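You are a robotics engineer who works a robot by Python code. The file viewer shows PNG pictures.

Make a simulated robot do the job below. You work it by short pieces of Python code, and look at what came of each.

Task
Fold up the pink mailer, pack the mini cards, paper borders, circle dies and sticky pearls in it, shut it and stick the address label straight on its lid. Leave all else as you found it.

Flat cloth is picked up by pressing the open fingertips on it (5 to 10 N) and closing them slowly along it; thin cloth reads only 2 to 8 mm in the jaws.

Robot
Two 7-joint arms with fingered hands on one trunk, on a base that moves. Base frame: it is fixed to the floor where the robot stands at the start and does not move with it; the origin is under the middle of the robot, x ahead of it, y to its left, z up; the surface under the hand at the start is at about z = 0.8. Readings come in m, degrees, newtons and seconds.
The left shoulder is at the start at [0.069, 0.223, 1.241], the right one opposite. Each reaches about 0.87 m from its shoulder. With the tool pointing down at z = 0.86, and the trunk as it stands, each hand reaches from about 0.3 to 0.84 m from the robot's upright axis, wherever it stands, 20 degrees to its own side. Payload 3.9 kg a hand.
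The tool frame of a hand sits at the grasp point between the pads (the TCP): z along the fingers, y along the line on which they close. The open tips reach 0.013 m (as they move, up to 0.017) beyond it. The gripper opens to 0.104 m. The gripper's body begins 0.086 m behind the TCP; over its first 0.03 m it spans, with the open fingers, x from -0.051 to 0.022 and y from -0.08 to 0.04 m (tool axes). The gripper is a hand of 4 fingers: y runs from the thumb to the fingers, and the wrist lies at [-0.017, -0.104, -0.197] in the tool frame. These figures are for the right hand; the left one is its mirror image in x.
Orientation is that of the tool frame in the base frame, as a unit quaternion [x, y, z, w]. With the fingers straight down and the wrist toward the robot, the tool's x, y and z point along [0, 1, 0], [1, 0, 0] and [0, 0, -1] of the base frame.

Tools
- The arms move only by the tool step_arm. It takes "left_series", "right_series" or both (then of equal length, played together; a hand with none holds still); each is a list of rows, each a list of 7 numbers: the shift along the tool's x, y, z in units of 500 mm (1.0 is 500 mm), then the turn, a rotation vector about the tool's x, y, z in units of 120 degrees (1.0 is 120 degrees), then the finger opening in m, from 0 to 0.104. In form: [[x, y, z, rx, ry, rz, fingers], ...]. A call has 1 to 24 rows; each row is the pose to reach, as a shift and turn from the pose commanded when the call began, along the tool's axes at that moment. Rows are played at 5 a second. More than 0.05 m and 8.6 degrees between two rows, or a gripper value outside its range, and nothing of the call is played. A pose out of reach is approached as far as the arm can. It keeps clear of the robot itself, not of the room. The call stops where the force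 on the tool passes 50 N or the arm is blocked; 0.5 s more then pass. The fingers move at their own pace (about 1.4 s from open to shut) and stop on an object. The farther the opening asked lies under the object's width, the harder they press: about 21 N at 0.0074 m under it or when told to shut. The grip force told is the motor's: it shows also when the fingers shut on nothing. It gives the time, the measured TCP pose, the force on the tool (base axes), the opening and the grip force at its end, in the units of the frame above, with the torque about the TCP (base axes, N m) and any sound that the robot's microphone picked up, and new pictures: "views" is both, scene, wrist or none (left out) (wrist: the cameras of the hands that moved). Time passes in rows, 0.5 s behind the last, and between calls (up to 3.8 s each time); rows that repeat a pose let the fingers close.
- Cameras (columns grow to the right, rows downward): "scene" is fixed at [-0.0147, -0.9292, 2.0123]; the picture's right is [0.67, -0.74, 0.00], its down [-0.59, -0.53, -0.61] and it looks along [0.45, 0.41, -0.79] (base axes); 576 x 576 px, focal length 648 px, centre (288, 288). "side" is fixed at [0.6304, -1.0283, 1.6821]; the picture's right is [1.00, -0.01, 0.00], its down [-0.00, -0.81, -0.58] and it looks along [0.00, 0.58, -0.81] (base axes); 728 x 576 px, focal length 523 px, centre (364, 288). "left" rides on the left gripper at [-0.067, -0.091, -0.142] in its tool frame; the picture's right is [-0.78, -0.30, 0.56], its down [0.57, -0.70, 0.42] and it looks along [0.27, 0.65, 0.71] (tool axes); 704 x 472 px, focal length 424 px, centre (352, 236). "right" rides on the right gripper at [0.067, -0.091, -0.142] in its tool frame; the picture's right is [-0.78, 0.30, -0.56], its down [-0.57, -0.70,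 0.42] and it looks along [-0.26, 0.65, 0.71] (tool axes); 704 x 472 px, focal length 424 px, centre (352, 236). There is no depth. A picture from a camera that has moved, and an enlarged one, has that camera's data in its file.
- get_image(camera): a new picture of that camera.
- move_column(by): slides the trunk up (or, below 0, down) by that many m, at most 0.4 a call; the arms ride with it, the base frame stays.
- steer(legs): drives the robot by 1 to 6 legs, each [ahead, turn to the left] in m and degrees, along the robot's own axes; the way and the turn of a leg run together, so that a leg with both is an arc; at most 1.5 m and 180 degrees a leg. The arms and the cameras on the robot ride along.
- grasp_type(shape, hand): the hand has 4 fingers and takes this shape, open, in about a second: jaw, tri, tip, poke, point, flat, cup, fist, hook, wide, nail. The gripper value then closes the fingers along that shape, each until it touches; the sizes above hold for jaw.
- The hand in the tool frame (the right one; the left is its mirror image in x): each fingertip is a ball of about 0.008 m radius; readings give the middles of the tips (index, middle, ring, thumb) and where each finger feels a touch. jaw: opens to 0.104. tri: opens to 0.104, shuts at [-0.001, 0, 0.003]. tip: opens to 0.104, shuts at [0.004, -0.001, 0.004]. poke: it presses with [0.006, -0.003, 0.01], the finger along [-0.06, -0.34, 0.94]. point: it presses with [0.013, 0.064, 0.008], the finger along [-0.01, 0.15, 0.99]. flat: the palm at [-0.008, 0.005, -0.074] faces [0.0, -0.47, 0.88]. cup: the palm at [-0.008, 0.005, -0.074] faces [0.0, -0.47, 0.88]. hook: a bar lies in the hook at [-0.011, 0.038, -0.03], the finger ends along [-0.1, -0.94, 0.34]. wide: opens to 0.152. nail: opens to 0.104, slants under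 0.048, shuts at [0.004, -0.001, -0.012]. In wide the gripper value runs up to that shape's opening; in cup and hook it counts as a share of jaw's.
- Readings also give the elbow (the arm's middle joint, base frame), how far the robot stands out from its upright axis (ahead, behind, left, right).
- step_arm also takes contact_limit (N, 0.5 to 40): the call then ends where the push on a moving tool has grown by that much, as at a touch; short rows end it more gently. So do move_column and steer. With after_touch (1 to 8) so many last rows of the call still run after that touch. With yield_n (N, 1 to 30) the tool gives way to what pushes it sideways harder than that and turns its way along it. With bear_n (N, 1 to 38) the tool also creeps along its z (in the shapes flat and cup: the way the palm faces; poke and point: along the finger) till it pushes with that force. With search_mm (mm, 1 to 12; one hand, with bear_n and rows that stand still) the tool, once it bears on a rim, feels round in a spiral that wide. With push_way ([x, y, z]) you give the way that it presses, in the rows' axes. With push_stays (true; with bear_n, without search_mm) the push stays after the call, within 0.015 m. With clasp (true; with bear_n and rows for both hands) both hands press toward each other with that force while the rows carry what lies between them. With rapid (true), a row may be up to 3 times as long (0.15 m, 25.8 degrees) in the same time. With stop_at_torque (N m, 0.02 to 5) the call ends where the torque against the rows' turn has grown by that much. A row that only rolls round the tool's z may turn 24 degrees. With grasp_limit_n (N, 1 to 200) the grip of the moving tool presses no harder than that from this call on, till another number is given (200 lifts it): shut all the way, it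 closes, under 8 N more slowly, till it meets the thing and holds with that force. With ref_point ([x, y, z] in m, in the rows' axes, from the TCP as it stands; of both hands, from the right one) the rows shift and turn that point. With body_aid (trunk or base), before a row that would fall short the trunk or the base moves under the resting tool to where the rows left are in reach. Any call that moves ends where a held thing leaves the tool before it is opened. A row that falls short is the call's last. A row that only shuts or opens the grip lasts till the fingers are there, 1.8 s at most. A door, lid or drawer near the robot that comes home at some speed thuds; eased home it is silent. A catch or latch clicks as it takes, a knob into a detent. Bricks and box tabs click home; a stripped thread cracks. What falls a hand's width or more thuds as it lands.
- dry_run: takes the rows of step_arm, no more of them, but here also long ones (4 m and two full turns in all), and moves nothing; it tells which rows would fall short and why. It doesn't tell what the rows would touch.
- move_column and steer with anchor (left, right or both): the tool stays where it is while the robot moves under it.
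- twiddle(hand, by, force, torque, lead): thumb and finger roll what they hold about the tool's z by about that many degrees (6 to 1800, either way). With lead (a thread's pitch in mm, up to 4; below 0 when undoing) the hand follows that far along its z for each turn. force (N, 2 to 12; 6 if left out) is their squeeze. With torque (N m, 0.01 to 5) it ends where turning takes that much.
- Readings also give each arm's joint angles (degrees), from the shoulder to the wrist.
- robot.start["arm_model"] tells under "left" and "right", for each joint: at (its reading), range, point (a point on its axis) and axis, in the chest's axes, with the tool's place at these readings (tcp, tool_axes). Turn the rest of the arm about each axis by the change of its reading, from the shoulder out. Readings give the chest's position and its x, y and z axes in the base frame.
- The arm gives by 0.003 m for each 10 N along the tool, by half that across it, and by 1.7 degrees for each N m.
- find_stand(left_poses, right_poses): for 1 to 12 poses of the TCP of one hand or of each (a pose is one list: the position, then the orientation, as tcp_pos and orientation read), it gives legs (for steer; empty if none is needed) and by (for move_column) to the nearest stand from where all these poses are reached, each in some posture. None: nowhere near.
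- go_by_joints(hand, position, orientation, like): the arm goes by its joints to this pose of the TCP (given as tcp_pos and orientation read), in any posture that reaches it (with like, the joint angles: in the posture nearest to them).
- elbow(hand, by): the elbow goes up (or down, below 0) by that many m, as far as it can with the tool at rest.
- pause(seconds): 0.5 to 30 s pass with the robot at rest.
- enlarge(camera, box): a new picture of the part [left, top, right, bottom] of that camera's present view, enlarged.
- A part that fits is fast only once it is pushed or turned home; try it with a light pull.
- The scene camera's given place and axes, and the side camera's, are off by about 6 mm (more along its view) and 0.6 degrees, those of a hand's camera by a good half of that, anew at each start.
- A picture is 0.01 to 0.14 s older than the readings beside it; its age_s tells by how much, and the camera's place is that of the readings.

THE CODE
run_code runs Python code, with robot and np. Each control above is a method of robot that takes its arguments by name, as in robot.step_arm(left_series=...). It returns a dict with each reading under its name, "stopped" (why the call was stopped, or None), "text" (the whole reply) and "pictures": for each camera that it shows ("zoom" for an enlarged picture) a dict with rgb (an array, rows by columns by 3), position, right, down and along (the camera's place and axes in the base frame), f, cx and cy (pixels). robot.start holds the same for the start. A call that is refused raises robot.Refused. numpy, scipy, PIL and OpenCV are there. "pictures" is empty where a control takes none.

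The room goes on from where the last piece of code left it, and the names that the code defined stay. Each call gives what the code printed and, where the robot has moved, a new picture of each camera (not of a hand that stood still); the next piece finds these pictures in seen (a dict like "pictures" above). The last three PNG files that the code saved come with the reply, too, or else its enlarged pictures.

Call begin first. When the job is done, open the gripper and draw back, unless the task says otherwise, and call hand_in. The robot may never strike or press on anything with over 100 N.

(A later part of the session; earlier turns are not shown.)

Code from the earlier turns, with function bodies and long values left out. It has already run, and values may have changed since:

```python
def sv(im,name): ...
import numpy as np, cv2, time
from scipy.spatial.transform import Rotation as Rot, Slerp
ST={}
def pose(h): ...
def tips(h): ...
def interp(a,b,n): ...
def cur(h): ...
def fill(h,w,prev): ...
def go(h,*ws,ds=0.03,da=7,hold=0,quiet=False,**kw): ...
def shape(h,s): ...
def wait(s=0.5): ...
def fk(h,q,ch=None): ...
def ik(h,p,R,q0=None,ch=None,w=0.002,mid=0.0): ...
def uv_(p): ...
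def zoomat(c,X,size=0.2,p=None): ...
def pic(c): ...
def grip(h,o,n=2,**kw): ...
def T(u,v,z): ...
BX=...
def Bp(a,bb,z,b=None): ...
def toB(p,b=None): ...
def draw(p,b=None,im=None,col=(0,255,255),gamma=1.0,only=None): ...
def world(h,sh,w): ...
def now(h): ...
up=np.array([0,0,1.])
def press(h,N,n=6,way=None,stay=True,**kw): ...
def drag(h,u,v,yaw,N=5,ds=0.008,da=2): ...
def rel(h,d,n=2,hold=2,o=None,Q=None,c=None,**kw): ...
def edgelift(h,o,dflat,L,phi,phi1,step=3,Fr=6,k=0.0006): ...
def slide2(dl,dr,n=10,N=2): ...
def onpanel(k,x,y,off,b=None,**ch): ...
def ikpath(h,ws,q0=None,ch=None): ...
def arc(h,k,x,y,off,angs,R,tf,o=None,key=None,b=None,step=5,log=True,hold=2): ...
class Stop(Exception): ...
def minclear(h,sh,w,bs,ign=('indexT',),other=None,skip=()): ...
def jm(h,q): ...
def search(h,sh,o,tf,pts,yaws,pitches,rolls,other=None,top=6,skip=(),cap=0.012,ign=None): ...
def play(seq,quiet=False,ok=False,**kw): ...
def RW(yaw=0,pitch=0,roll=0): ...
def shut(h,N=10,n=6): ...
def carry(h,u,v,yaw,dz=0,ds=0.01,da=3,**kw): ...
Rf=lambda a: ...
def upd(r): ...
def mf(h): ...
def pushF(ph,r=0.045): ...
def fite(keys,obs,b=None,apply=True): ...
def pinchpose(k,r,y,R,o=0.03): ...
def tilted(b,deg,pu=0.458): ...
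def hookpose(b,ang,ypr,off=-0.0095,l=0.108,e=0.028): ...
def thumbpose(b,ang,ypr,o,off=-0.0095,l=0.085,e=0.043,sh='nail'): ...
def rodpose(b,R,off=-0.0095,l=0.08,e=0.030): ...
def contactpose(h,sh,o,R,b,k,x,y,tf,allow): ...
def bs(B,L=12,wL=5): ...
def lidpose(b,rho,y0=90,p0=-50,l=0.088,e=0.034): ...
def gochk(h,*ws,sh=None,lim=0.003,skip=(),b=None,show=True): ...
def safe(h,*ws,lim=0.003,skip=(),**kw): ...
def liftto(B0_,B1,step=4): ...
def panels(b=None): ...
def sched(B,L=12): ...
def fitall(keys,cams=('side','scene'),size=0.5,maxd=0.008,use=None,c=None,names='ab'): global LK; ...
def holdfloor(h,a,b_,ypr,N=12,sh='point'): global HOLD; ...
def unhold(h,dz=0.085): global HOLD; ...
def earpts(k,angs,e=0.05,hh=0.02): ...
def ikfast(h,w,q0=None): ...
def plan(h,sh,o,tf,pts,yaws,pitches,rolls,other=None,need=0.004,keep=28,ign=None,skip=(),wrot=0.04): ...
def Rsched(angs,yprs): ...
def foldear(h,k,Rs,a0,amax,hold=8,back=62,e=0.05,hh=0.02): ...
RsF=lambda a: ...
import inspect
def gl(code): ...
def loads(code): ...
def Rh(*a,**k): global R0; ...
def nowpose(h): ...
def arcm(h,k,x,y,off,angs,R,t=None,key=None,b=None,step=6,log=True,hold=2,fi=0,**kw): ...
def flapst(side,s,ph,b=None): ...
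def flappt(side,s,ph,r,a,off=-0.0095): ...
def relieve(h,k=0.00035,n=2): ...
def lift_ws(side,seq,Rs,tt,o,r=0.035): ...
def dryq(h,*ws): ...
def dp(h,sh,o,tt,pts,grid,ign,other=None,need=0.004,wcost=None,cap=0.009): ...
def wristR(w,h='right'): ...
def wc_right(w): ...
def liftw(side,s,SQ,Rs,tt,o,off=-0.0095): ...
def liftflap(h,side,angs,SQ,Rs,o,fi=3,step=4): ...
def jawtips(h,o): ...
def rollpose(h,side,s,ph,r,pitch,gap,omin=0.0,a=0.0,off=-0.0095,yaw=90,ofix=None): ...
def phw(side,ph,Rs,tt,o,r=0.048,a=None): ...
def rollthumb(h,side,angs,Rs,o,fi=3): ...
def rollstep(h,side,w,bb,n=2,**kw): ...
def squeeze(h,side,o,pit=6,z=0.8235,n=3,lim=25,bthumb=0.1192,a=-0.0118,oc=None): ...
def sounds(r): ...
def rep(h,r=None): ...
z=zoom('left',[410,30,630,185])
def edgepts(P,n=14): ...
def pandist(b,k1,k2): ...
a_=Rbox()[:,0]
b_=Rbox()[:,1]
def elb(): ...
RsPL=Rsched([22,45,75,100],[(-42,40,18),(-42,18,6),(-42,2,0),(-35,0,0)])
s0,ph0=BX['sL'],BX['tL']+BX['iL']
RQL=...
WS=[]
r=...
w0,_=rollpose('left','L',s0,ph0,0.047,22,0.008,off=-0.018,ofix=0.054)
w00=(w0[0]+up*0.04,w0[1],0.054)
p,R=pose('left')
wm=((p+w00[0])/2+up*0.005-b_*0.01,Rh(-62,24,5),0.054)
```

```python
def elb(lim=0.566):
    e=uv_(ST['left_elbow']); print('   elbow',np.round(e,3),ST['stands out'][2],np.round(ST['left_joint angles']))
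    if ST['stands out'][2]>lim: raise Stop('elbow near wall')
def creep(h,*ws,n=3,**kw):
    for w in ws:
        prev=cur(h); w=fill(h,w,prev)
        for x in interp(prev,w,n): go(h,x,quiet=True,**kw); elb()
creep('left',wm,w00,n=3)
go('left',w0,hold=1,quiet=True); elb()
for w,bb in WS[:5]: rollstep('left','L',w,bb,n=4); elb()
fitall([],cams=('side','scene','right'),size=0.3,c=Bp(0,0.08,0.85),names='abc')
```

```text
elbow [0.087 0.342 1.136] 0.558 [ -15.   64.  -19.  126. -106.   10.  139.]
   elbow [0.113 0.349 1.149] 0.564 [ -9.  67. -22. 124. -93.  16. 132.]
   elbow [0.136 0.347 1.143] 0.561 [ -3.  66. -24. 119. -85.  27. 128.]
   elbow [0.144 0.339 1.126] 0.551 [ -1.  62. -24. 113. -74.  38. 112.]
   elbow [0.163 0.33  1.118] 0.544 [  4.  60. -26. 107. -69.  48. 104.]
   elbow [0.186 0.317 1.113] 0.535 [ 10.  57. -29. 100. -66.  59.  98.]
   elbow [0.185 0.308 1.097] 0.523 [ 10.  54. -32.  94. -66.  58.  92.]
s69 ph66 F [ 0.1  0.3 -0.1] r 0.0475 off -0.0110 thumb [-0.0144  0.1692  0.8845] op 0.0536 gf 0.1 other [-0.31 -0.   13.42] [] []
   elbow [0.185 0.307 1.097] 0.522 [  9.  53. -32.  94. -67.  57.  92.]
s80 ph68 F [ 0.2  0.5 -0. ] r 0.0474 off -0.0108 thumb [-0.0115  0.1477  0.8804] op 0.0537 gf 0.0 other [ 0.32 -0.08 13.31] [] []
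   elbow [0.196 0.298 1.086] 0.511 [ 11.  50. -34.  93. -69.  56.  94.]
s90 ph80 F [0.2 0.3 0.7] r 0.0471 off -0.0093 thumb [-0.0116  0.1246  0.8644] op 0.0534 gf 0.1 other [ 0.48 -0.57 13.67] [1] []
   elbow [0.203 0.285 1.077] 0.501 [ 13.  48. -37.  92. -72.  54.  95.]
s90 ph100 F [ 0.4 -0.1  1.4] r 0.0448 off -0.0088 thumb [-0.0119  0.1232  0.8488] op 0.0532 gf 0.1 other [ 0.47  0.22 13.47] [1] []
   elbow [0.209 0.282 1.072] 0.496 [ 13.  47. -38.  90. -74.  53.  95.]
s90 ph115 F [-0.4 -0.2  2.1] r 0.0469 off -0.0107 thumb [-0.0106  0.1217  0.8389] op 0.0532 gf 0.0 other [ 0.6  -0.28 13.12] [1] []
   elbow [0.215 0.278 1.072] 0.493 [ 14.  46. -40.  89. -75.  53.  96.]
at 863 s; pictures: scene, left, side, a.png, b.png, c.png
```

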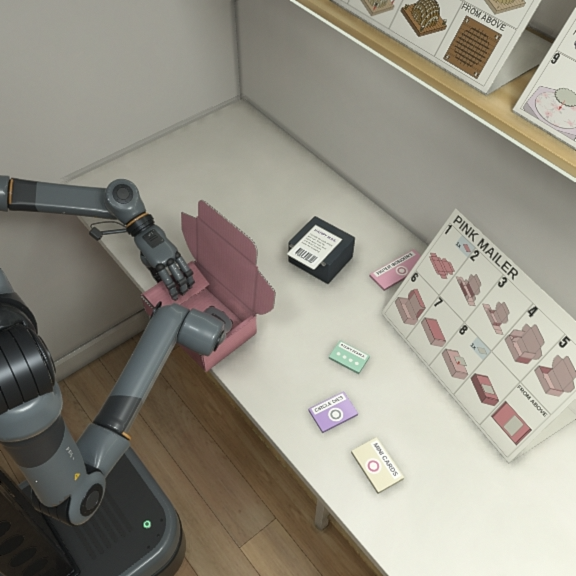

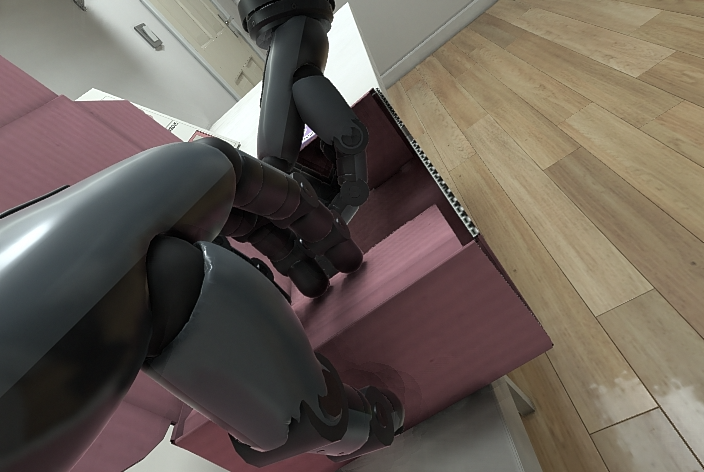

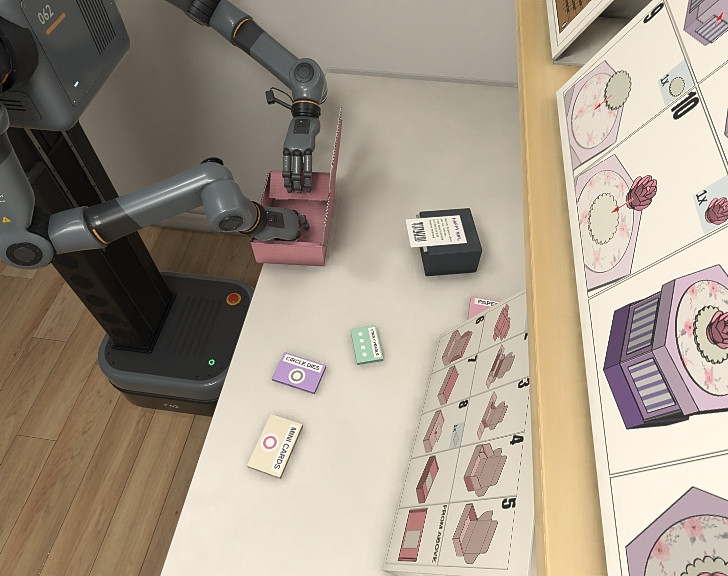

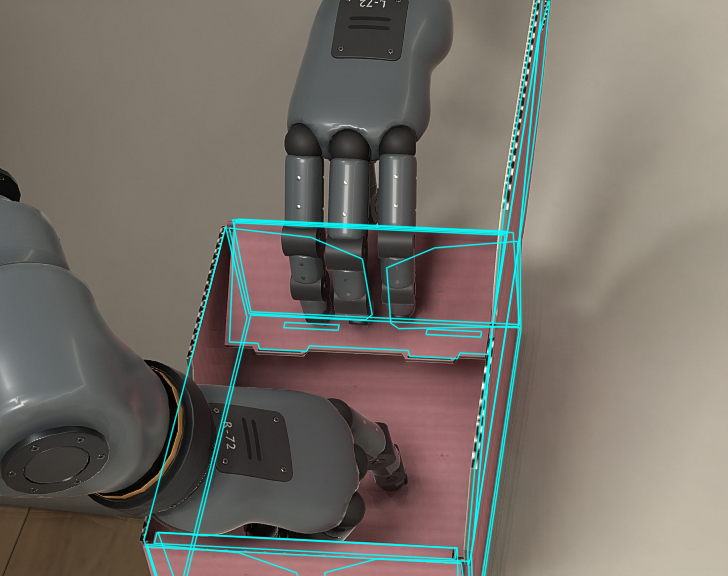

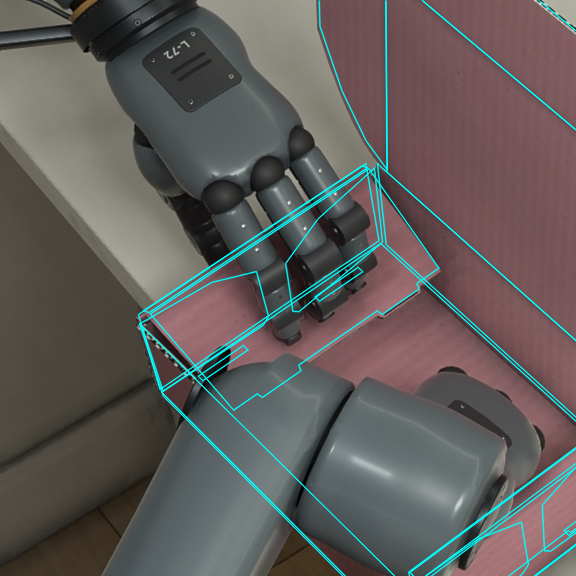

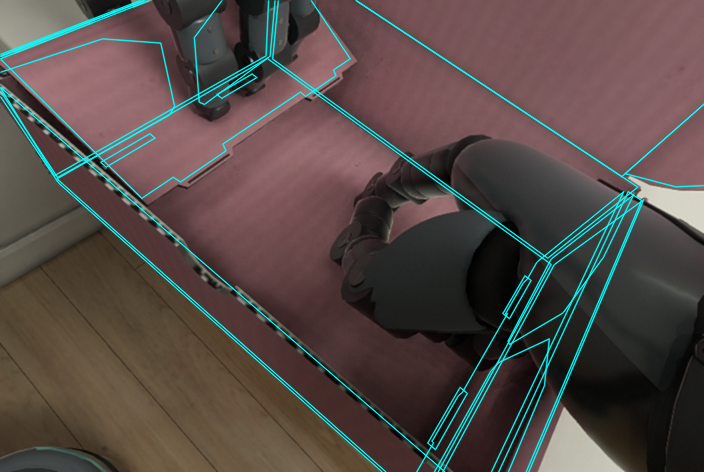

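```python
for w,bb in WS[5:]: r=rollstep('left','L',w,bb,n=3,ok=True,grasp_limit_n=200)
def unload(h,k=0.0004,n=3,tol=1.5):
    for i in range(n):
        F=np.array(mf(h))
        if np.linalg.norm(F)<tol: break
        d=F*k; d=d*min(1,0.003/np.linalg.norm(d)); r=rel(h,d,n=1,hold=3,ok=True); rep(h,r)
r=rel('left',b_*0.002,n=1,hold=5,o=0.0,ok=True); rep('left',r); unload('left')
for i in range(5):
    F=np.array(mf('left')); d=F*0.0003
    r=rel('left',d+b_*0.0005,n=2,hold=3,Q=Rot.from_rotvec(-a_*np.radians(3.5)).as_matrix(),c=tips('left')[3],ok=True); rep('left',r)
    if ST['left_opening']<0.012: break
z=zoomat('right',Bp(0,0.1,0.805),0.13); sv(draw(z),'a.png'); sv(z['rgb'],'b.png')
```

```text
s90 ph127 F [-0.3 -0.2  2.4] r 0.0451 off -0.0096 thumb [-0.013   0.1211  0.8361] op 0.0466 gf 0.1 other [ 0.65  0.25 12.84] [0, 1] []
s90 ph138 F [ 0.  -1.1  2.9] r 0.0478 off -0.0080 thumb [-0.011  0.119  0.829] op 0.0414 gf 0.1 other [ 0.64  0.09 13.21] [0, 1] []
s90 ph148 F [ 0.8 -1.6  1.7] r 0.0465 off -0.0080 thumb [-0.0133  0.1178  0.8303] op 0.0333 gf 0.8 other [-0.03 -0.05 13.41] [0, 1, 2] []
   | left_touch: [[-0.0089, 0.0164, 0.0062], [0.0108, 0.0172, 0.0062], -, [0.0001, -0.0136, 0.0025]] | stopped in row 2 (left hand): the held thing left the tool; the commanded pose is now the measured one
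Traceback (most recent call last):
  File "code146", line 1, in <module>
    for w,bb in WS[5:]: r=rollstep('left','L',w,bb,n=3,ok=True,grasp_limit_n=200)
                          ~~~~~~~~^^^^^^^^^^^^^^^^^^^^^^^^^^^^^^^^^^^^^^^^^^^^^^^
  File "code121", line 5, in rollstep
    pn=panels(bb)['i'+side]; F=np.array(ST[h+'_mean force']); q=tips(h)[1]-pn['o']
                                        ~~^^^^^^^^^^^^^^^^^
KeyError: 'left_mean force'
at 868 s; pictures: scene, right, left, side
```

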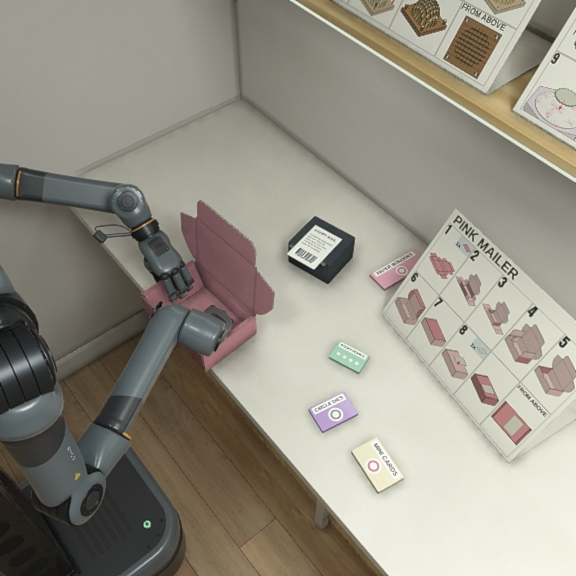

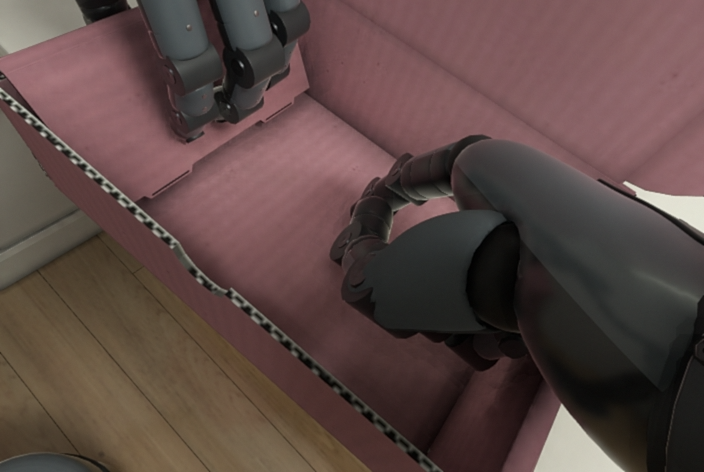

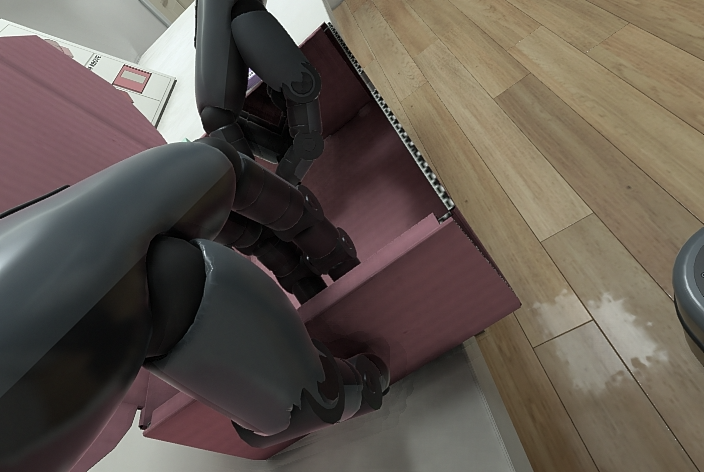

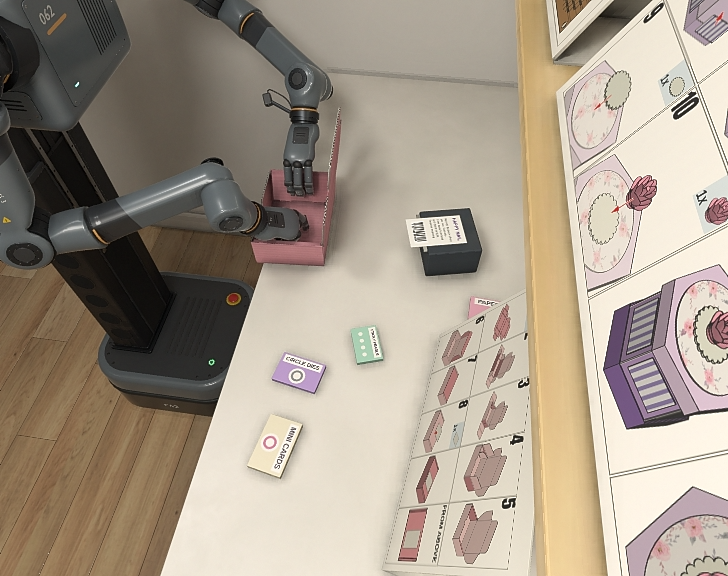

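```python
r=wait(0.5); rep('left',r)
if mf('right')[2]<8: press('right',13,stay=False)
for w,bb in WS[8:]:
    try: r=rollstep('left','L',w,bb,n=3,ok=True)
    except KeyError: r=wait(0.5); rep('left',r)
def unload(h,k=0.0004,n=3,tol=1.5):
    for i in range(n):
        F=np.array(mf(h))
        if np.linalg.norm(F)<tol: break
        d=F*k; d=d*min(1,0.003/np.linalg.norm(d)); r=rel(h,d,n=1,hold=3,ok=True); rep(h,r)
r=rel('left',b_*0.002,n=1,hold=5,o=0.0,ok=True); rep('left',r); unload('left')
for i in range(5):
    F=np.array(mf('left')); d=F*0.0003
    r=rel('left',d+b_*0.0005,n=2,hold=3,Q=Rot.from_rotvec(-a_*np.radians(3.5)).as_matrix(),c=tips('left')[3],ok=True); rep('left',r)
    if ST['left_opening']<0.012: break
z=zoomat('right',Bp(0,0.1,0.805),0.13); sv(draw(z),'a.png'); sv(z['rgb'],'b.png')
```

```text
| left_mean force: [-0.4, 0.02, 1.41] | left_touch: [[-0.0093, 0.0172, 0.0067], [0.0107, 0.0167, 0.0076], -, [-0.0012, -0.0145, 0.0048]] | right_mean force: [-0.52, -0.04, 1.27]
F [-0.4 -0.   1.4] T [-0.05, 0.04, -0.03] mid [-0.0004  0.0716  0.835 ] th [-0.0126  0.1176  0.8311] op 0.0285 gf 0.8 other [-0.52 -0.08  1.27] []
   | left_mean force: [0.43, -0.95, 1.16] | left_touch: [[-0.0093, 0.0168, 0.0071], [0.0111, 0.0171, 0.0074], -, -] | right_mean force: [-2.72, -0.63, 10.26]
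right p [ 0.4433 -0.2613  0.8107] F [-2.7, -0.5, 12.4] T [0.3, -0.8, 0.02] op 0.0 gf 0.0 elb [0.0334, -0.4168, 0.9906]
s90 ph157 F [ 0.3 -1.4  1.6] r 0.0466 off -0.0115 thumb [-0.012   0.1203  0.8279] op 0.0313 gf 0.0 other [-1.95 -0.29 12.17] [0, 1] []
   | left_mean force: [-0.71, -2.92, 3.65] | left_touch: [[-0.0092, 0.0142, 0.006], [0.0114, 0.0146, 0.007], -, -] | right_mean force: [-1.22, 0.24, 11.56] | stopped in row 5 (left hand): the held thing left the tool; the commanded pose is now the measured one
s90 ph164 F [-0.5 -3.   3.6] r 0.0474 off -0.0086 thumb [-0.0106  0.1218  0.8237] op 0.0264 gf 0.1 other [-1.23  0.15 11.56] [0, 1] []
F [-0.   0.3  0.3] T [-0.06, -0.03, -0.03] mid [-0.0003  0.0836  0.8261] th [-0.0106  0.1166  0.8266] op 0.0199 gf 21.1 other [-0.19 -0.49  1.57] []
F [-0.2 -0.  -1.1] T [-0.02, 0.02, -0.06] mid [-0.0011  0.0859  0.8263] th [-0.0116  0.1165  0.8261] op 0.0163 gf 20.7 other [ 0.06 -0.47  2.39] []
F [-0.8  0.9 -1. ] T [0.08, 0.01, -0.06] mid [0.0003 0.0873 0.8277] th [-0.0102  0.1141  0.8258] op 0.0154 gf 21.3 other [ 0.04 -0.77  2.56] []
F [-0.7  1.5 -1.6] T [0.08, 0.0, -0.08] mid [-0.0016  0.0936  0.8275] th [-0.0127  0.1135  0.825 ] op 0.0120 gf 21.2 other [-0.08 -1.7   4.03] []
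F [-0.6  0.3 -1.7] T [0.1, 0.04, -0.07] mid [-0.0016  0.0916  0.8279] th [-0.0128  0.1137  0.8243] op 0.0118 gf 21.4 other [ 0.66 -0.85  3.94] []
at 881 s; pictures: scene, left, side, a.png, b.png
```

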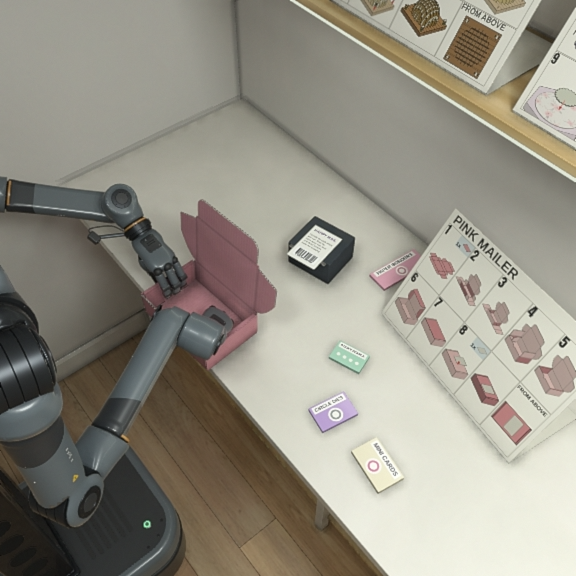

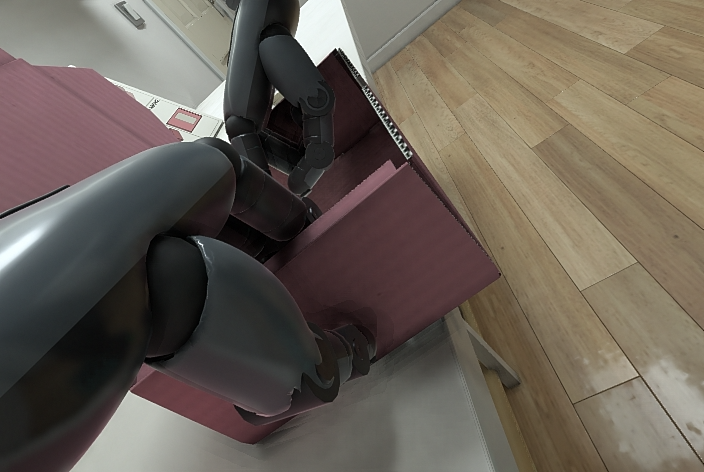

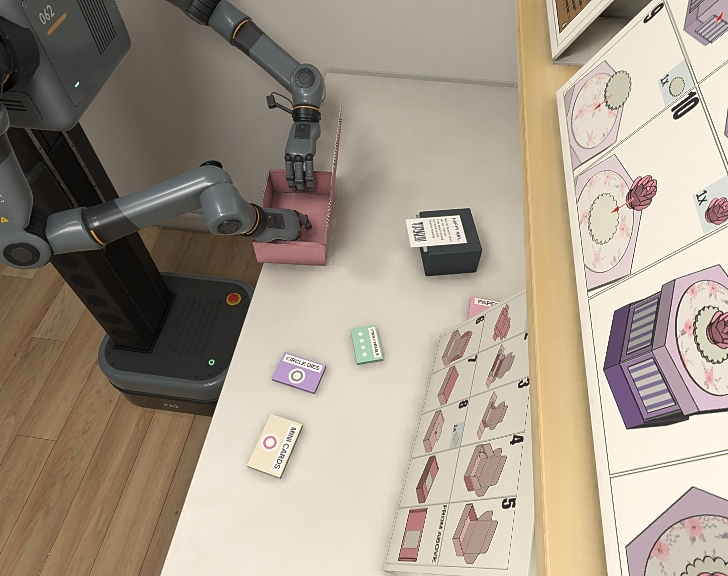

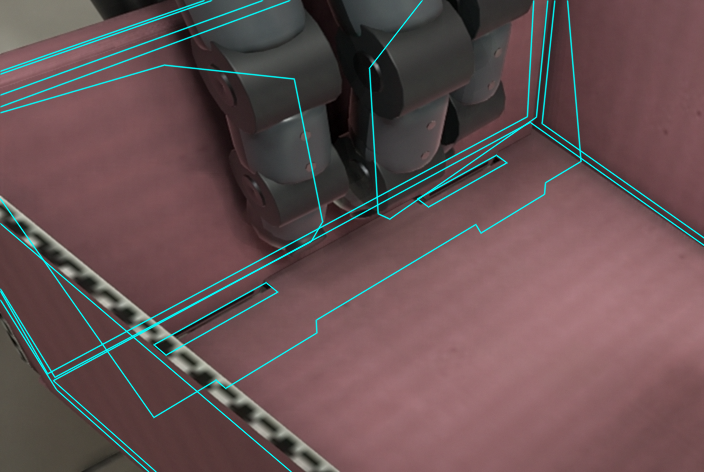

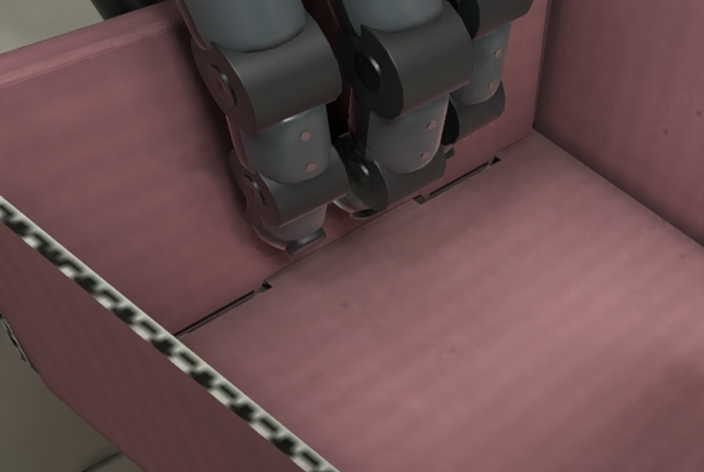

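```python
for i in range(5):
    F=np.array(mf('left')); d=F*0.0003; d[2]=-0.0006
    r=rel('left',d,n=2,hold=3,Q=Rot.from_rotvec(a_*np.radians(3.5)).as_matrix(),c=tips('left')[3],ok=True); rep('left',r)
BX.update(sL=90,tL=90,iL=90,eFL=90,eBL=90)
z=zoomat('right',Bp(0,0.1,0.805),0.13); sv(z['rgb'],'b.png')
```

```text
F [-0.4  0.3 -1.7] T [0.03, 0.02, -0.05] mid [-0.0016  0.0915  0.8266] th [-0.0128  0.1137  0.8242] op 0.0118 gf 20.8 other [ 0.49 -0.8   3.13] []
F [-0.4 -0.   0. ] T [0.05, -0.01, -0.03] mid [-0.0027  0.0925  0.826 ] th [-0.0127  0.1132  0.8251] op 0.0117 gf 21.3 other [ 0.07 -0.19  3.3 ] []
F [-0.5  0.1  0.3] T [0.0, 0.02, -0.03] mid [-0.0012  0.0934  0.8267] th [-0.0116  0.1149  0.8253] op 0.0117 gf 21.3 other [ 0.47 -0.1   2.5 ] []
F [-0.7 -0.8  0.1] T [0.0, -0.02, -0.07] mid [-0.0007  0.0943  0.8253] th [-0.011   0.1159  0.8251] op 0.0117 gf 20.7 other [0.38 0.39 2.25] []
F [0.8 0.7 3.7] T [-0.02, -0.04, -0.02] mid [-0.001   0.0938  0.8243] th [-0.0112  0.1149  0.8239] op 0.0118 gf 20.6 other [0.59 0.34 2.35] []
at 886 s; pictures: scene, left, side, b.png
```

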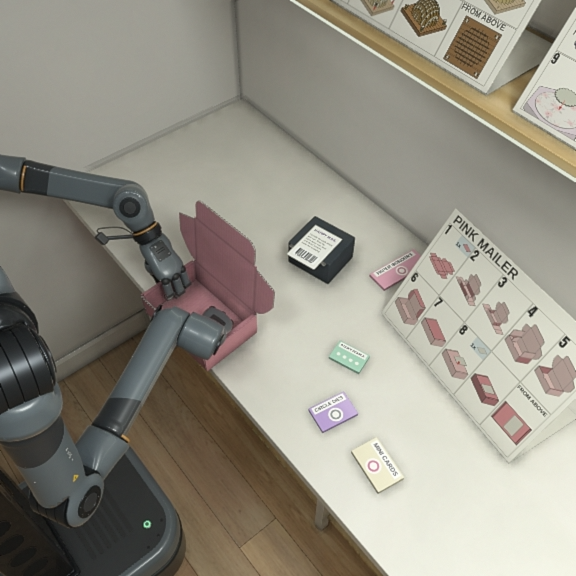

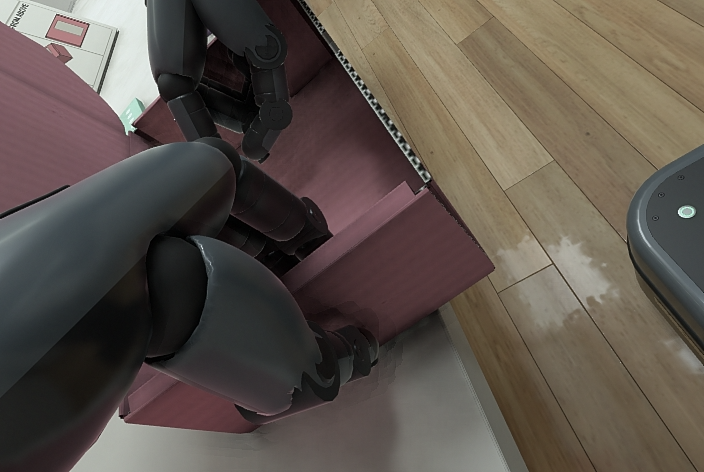

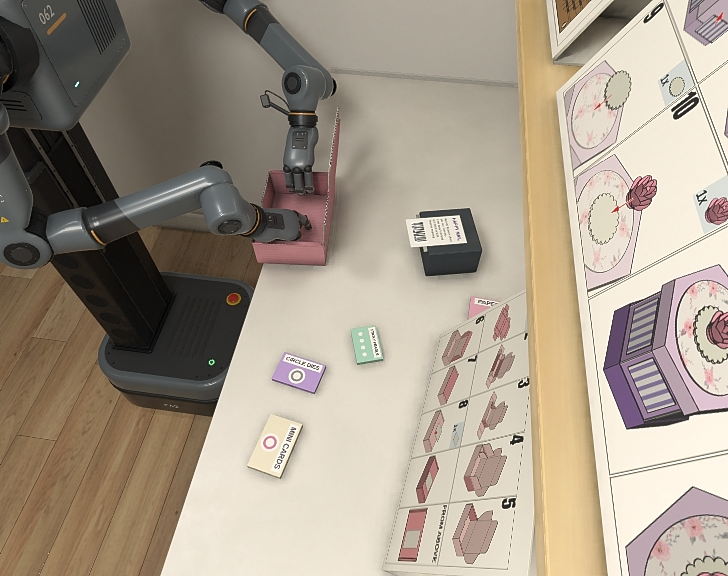

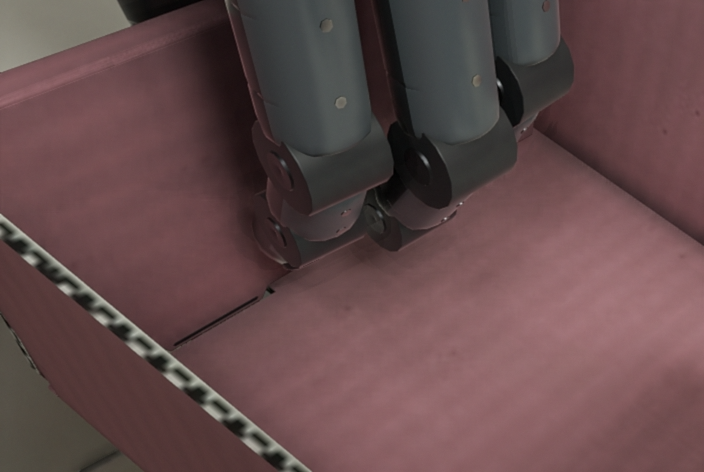

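```python
z=zoomat('right',Bp(-0.038,0.1,0.803),0.055); sv(z['rgb'],'b.png'); sv(draw(z),'a.png')
z=zoomat('side',Bp(0,0.1,0.82),0.2); sv(z['rgb'],'c.png')
p,R=pose('left'); print([None if t_ is None else np.round(toB(p+R@np.array(t_)),4) for t_ in ST['left_touch']])
```

```text
[array([-0.0198,  0.0996,  0.8243]), array([-0.0012,  0.0998,  0.8237]), array([0.019 , 0.1003, 0.8269]), array([-0.012 ,  0.109 ,  0.8257])]
at 886 s; pictures: b.png, a.png, c.png
```

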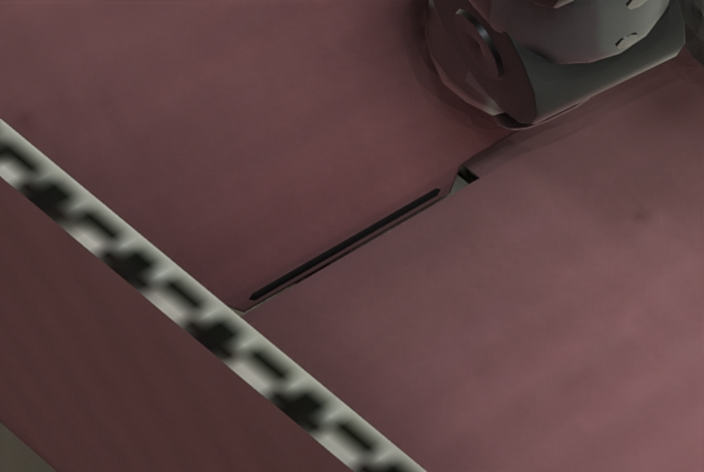

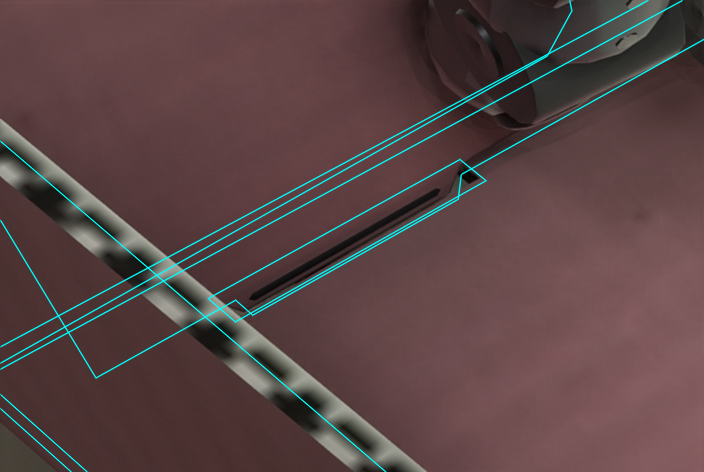

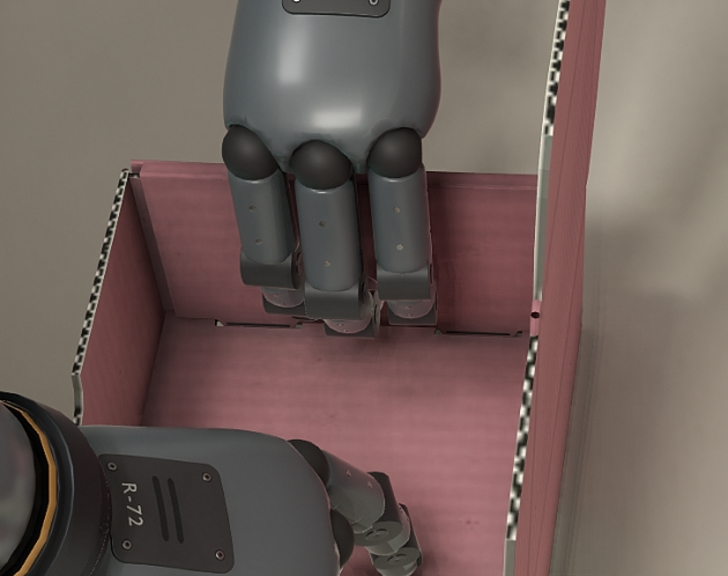

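```python
for i in range(3):
    F=np.array(mf('left')); d=F*0.0003; d[2]=-0.001
    r=rel('left',d,n=2,hold=3,Q=Rot.from_rotvec(a_*np.radians(2.5)).as_matrix(),c=tips('left')[3],ok=True); rep('left',r)
z=zoomat('right',Bp(-0.038,0.1,0.803),0.055); sv(z['rgb'],'b.png')
z=zoomat('side',Bp(0,0.1,0.82),0.2); sv(z['rgb'],'c.png')
```

```text
F [0.6 0.5 6.2] T [-0.07, -0.01, -0.04] mid [-0.0017  0.0932  0.8232] th [-0.0118  0.1142  0.8237] op 0.0119 gf 21.2 other [ 0.65 -0.12  1.93] []
F [0.6 1.4 7.6] T [-0.1, -0.03, 0.0] mid [-0.0019  0.0931  0.8226] th [-0.0121  0.1141  0.824 ] op 0.0113 gf 21.1 other [0.54 0.   1.78] ['heard: click, click']
F [-0.6  1.4 10. ] T [-0.08, 0.0, -0.02] mid [-0.0017  0.0932  0.8222] th [-0.012   0.1141  0.8245] op 0.0106 gf 20.9 other [0.41 0.33 1.4 ] []
at 890 s; pictures: scene, left, side, b.png, c.png
```

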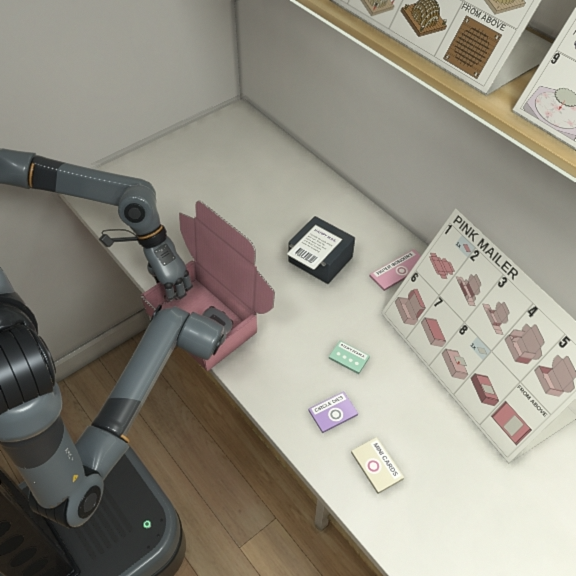

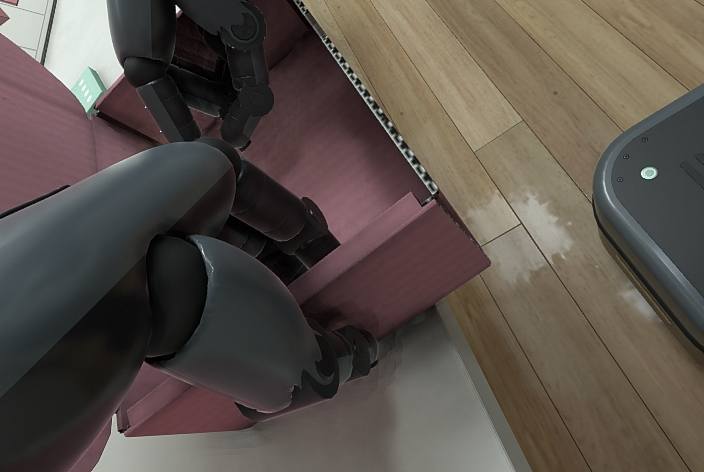

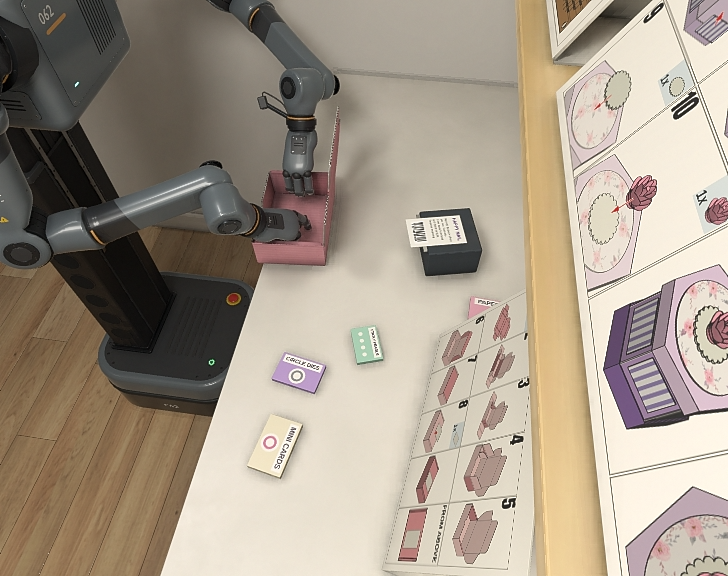

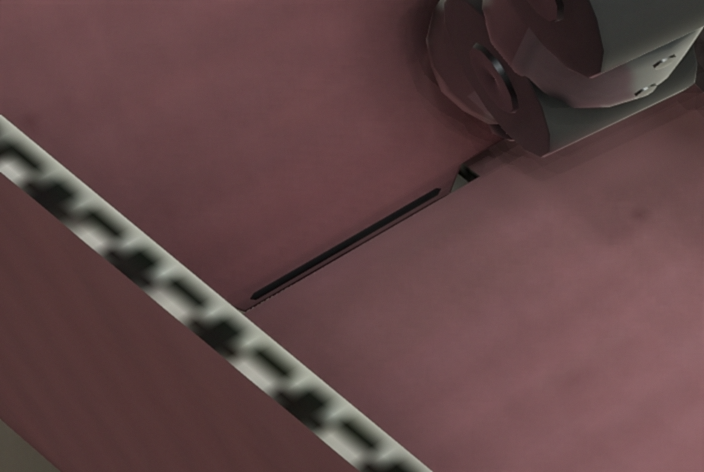

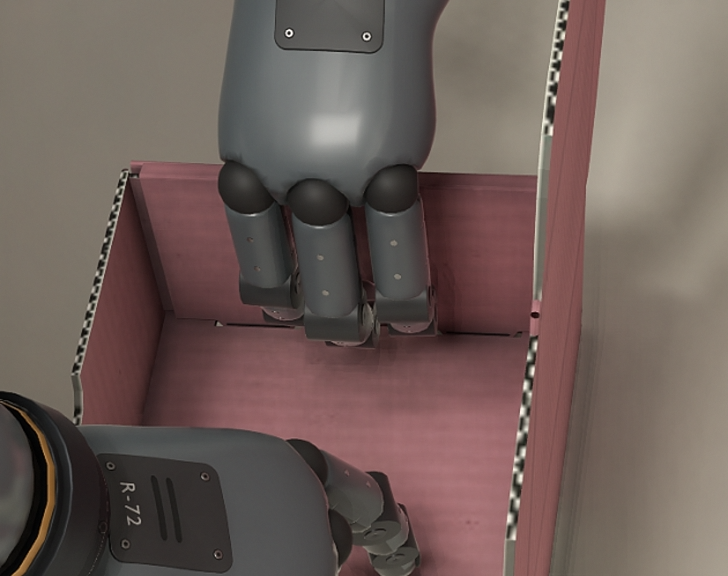

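```python
wait(6)
r=grip('left',0.04,5); rep('left',r)
p,R=pose('left'); r=go('left',(p+up*0.065,R),hold=2,quiet=True); rep('left',r); elb()
z=zoomat('right',Bp(0,0.1,0.803),0.12); sv(z['rgb'],'b.png')
z=zoomat('right',Bp(-0.038,0.1,0.803),0.055); sv(z['rgb'],'a.png')
z=zoomat('side',Bp(0,0.1,0.82),0.2); sv(z['rgb'],'c.png')
```

```text
| left_mean force: [0.43, 0.96, 10.11] | left_touch: [[-0.0079, 0.007, 0.004], [0.011, 0.0058, 0.0032], [0.0296, 0.0047, -0.0002], [0.0002, -0.003, 0.0014]] | right_mean force: [0.08, 0.05, 1.45]
F [-0.1  0.  -0.1] T [0.0, 0.02, 0.01] mid [-0.0014  0.079   0.8177] th [-0.0112  0.1332  0.8275] op 0.0385 gf 0.2 other [-0.24 -0.21  1.88] ['heard: click, click']
F [-0.3 -0.   0.2] T [0.02, 0.01, 0.02] mid [0.0003 0.0789 0.8753] th [-0.0093  0.133   0.8856] op 0.0385 gf 0.0 other [ 0.38 -0.27  2.67] []
   elbow [0.286 0.291 1.133] 0.501 [  34.   53.  -51.   99. -100.   62.  132.]
at 900 s; pictures: scene, right, left, side, b.png, a.png, c.png
```

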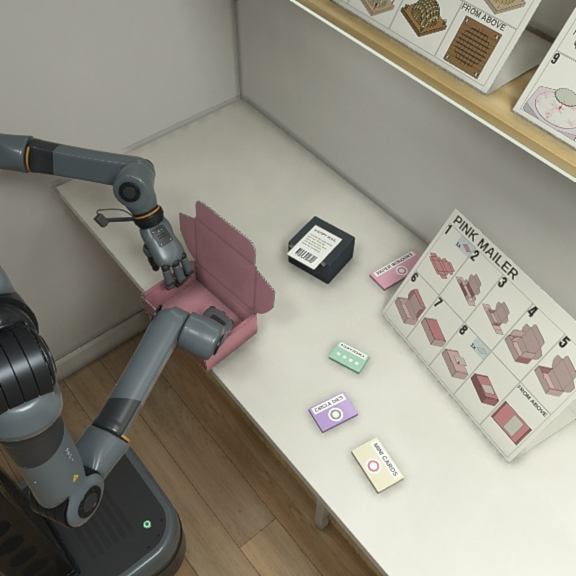

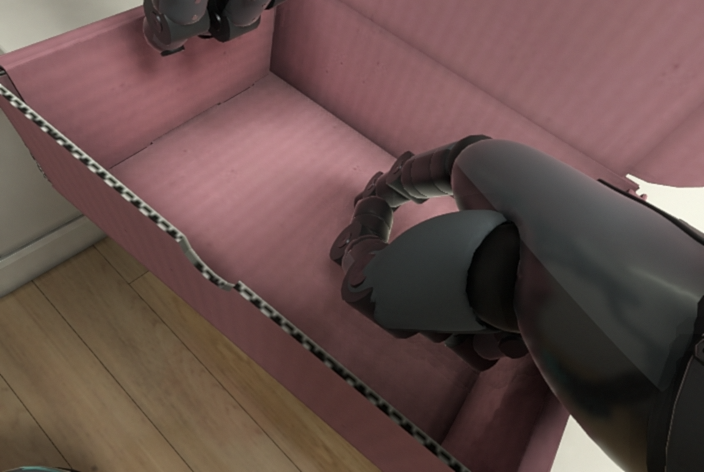

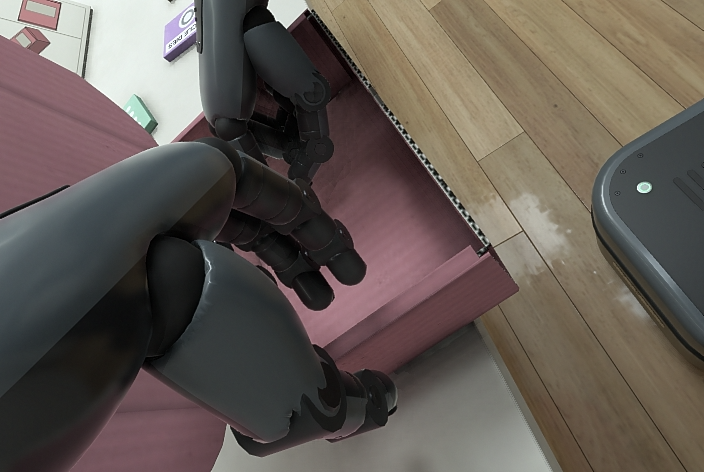

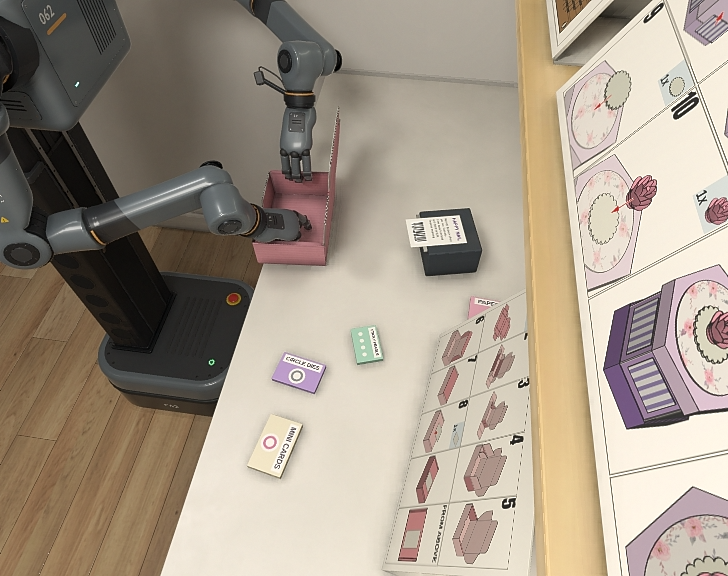

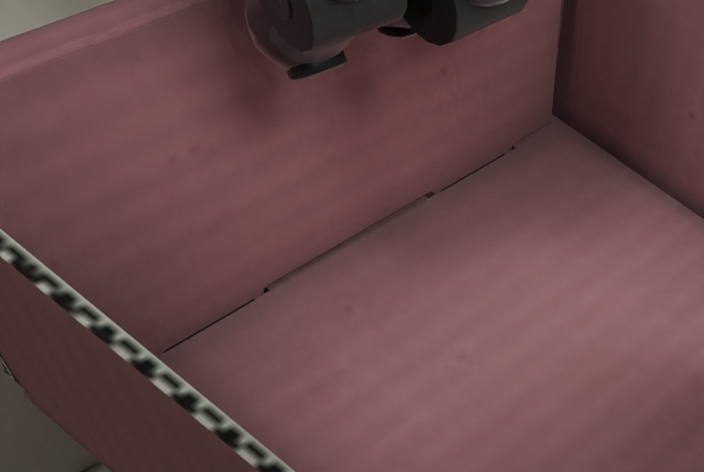

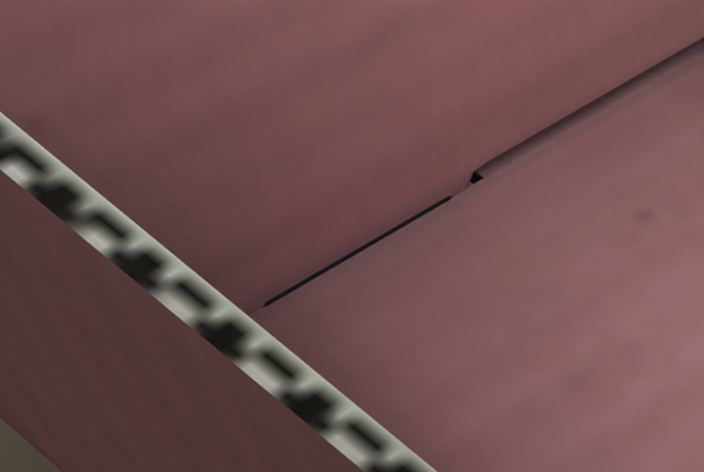

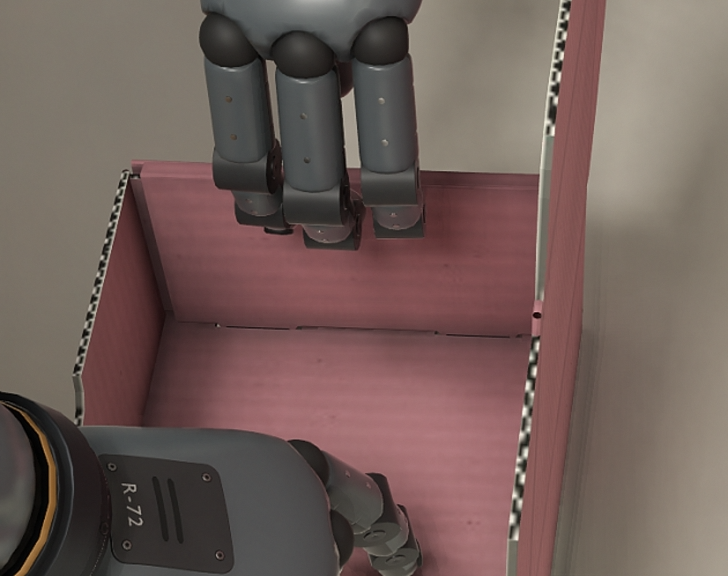

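```python
BX.update(F=88.5,B=88.5,L=-5.5)
p,R=pose('left')
creep('left',(p+up*0.04+b_*0.02,R),(T(0.50,0.10,0.97),RW(-45,0,0)),(T(0.50,0.16,0.98),RW(-15,5,0)),n=2)
unhold('right',0.11)
p,R=pose('right'); safe('right',(Bp(-0.07,-0.04,0.94),Rh(4,-3,0)),lim=0.01)
shape('right','jaw')
fitall(['u','v','yaw','L'],cams=('side','scene','left'),size=0.5,names='abc',maxd=0.005)
```

```text
elbow [0.28  0.3   1.146] 0.51 [ 34.  56. -49. 102. -98.  63. 133.]
   elbow [0.28  0.306 1.154] 0.518 [ 34.  58. -47. 103. -95.  65. 132.]
   elbow [0.216 0.348 1.195] 0.561 [ 22.  73. -37. 111. -91.  53. 144.]
   elbow [0.165 0.374 1.251] 0.575 [  8.  88. -27. 114. -85.  39. 155.]
Traceback (most recent call last):
  File "code152", line 3, in <module>
    creep('left',(p+up*0.04+b_*0.02,R),(T(0.50,0.10,0.97),RW(-45,0,0)),(T(0.50,0.16,0.98),RW(-15,5,0)),n=2)
    ~~~~~^^^^^^^^^^^^^^^^^^^^^^^^^^^^^^^^^^^^^^^^^^^^^^^^^^^^^^^^^^^^^^^^^^^^^^^^^^^^^^^^^^^^^^^^^^^^^^^^^^
  File "code145", line 7, in creep
    for x in interp(prev,w,n): go(h,x,quiet=True,**kw); elb()
                                                        ~~~^^
  File "code145", line 3, in elb
    if ST['stands out'][2]>lim: raise Stop('elbow near wall')
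                                ^^^^^^^^^^^^^^^^^^^^^^^^^^^^^
Stop: elbow near wall
at 904 s; pictures: scene, right, left, side
```

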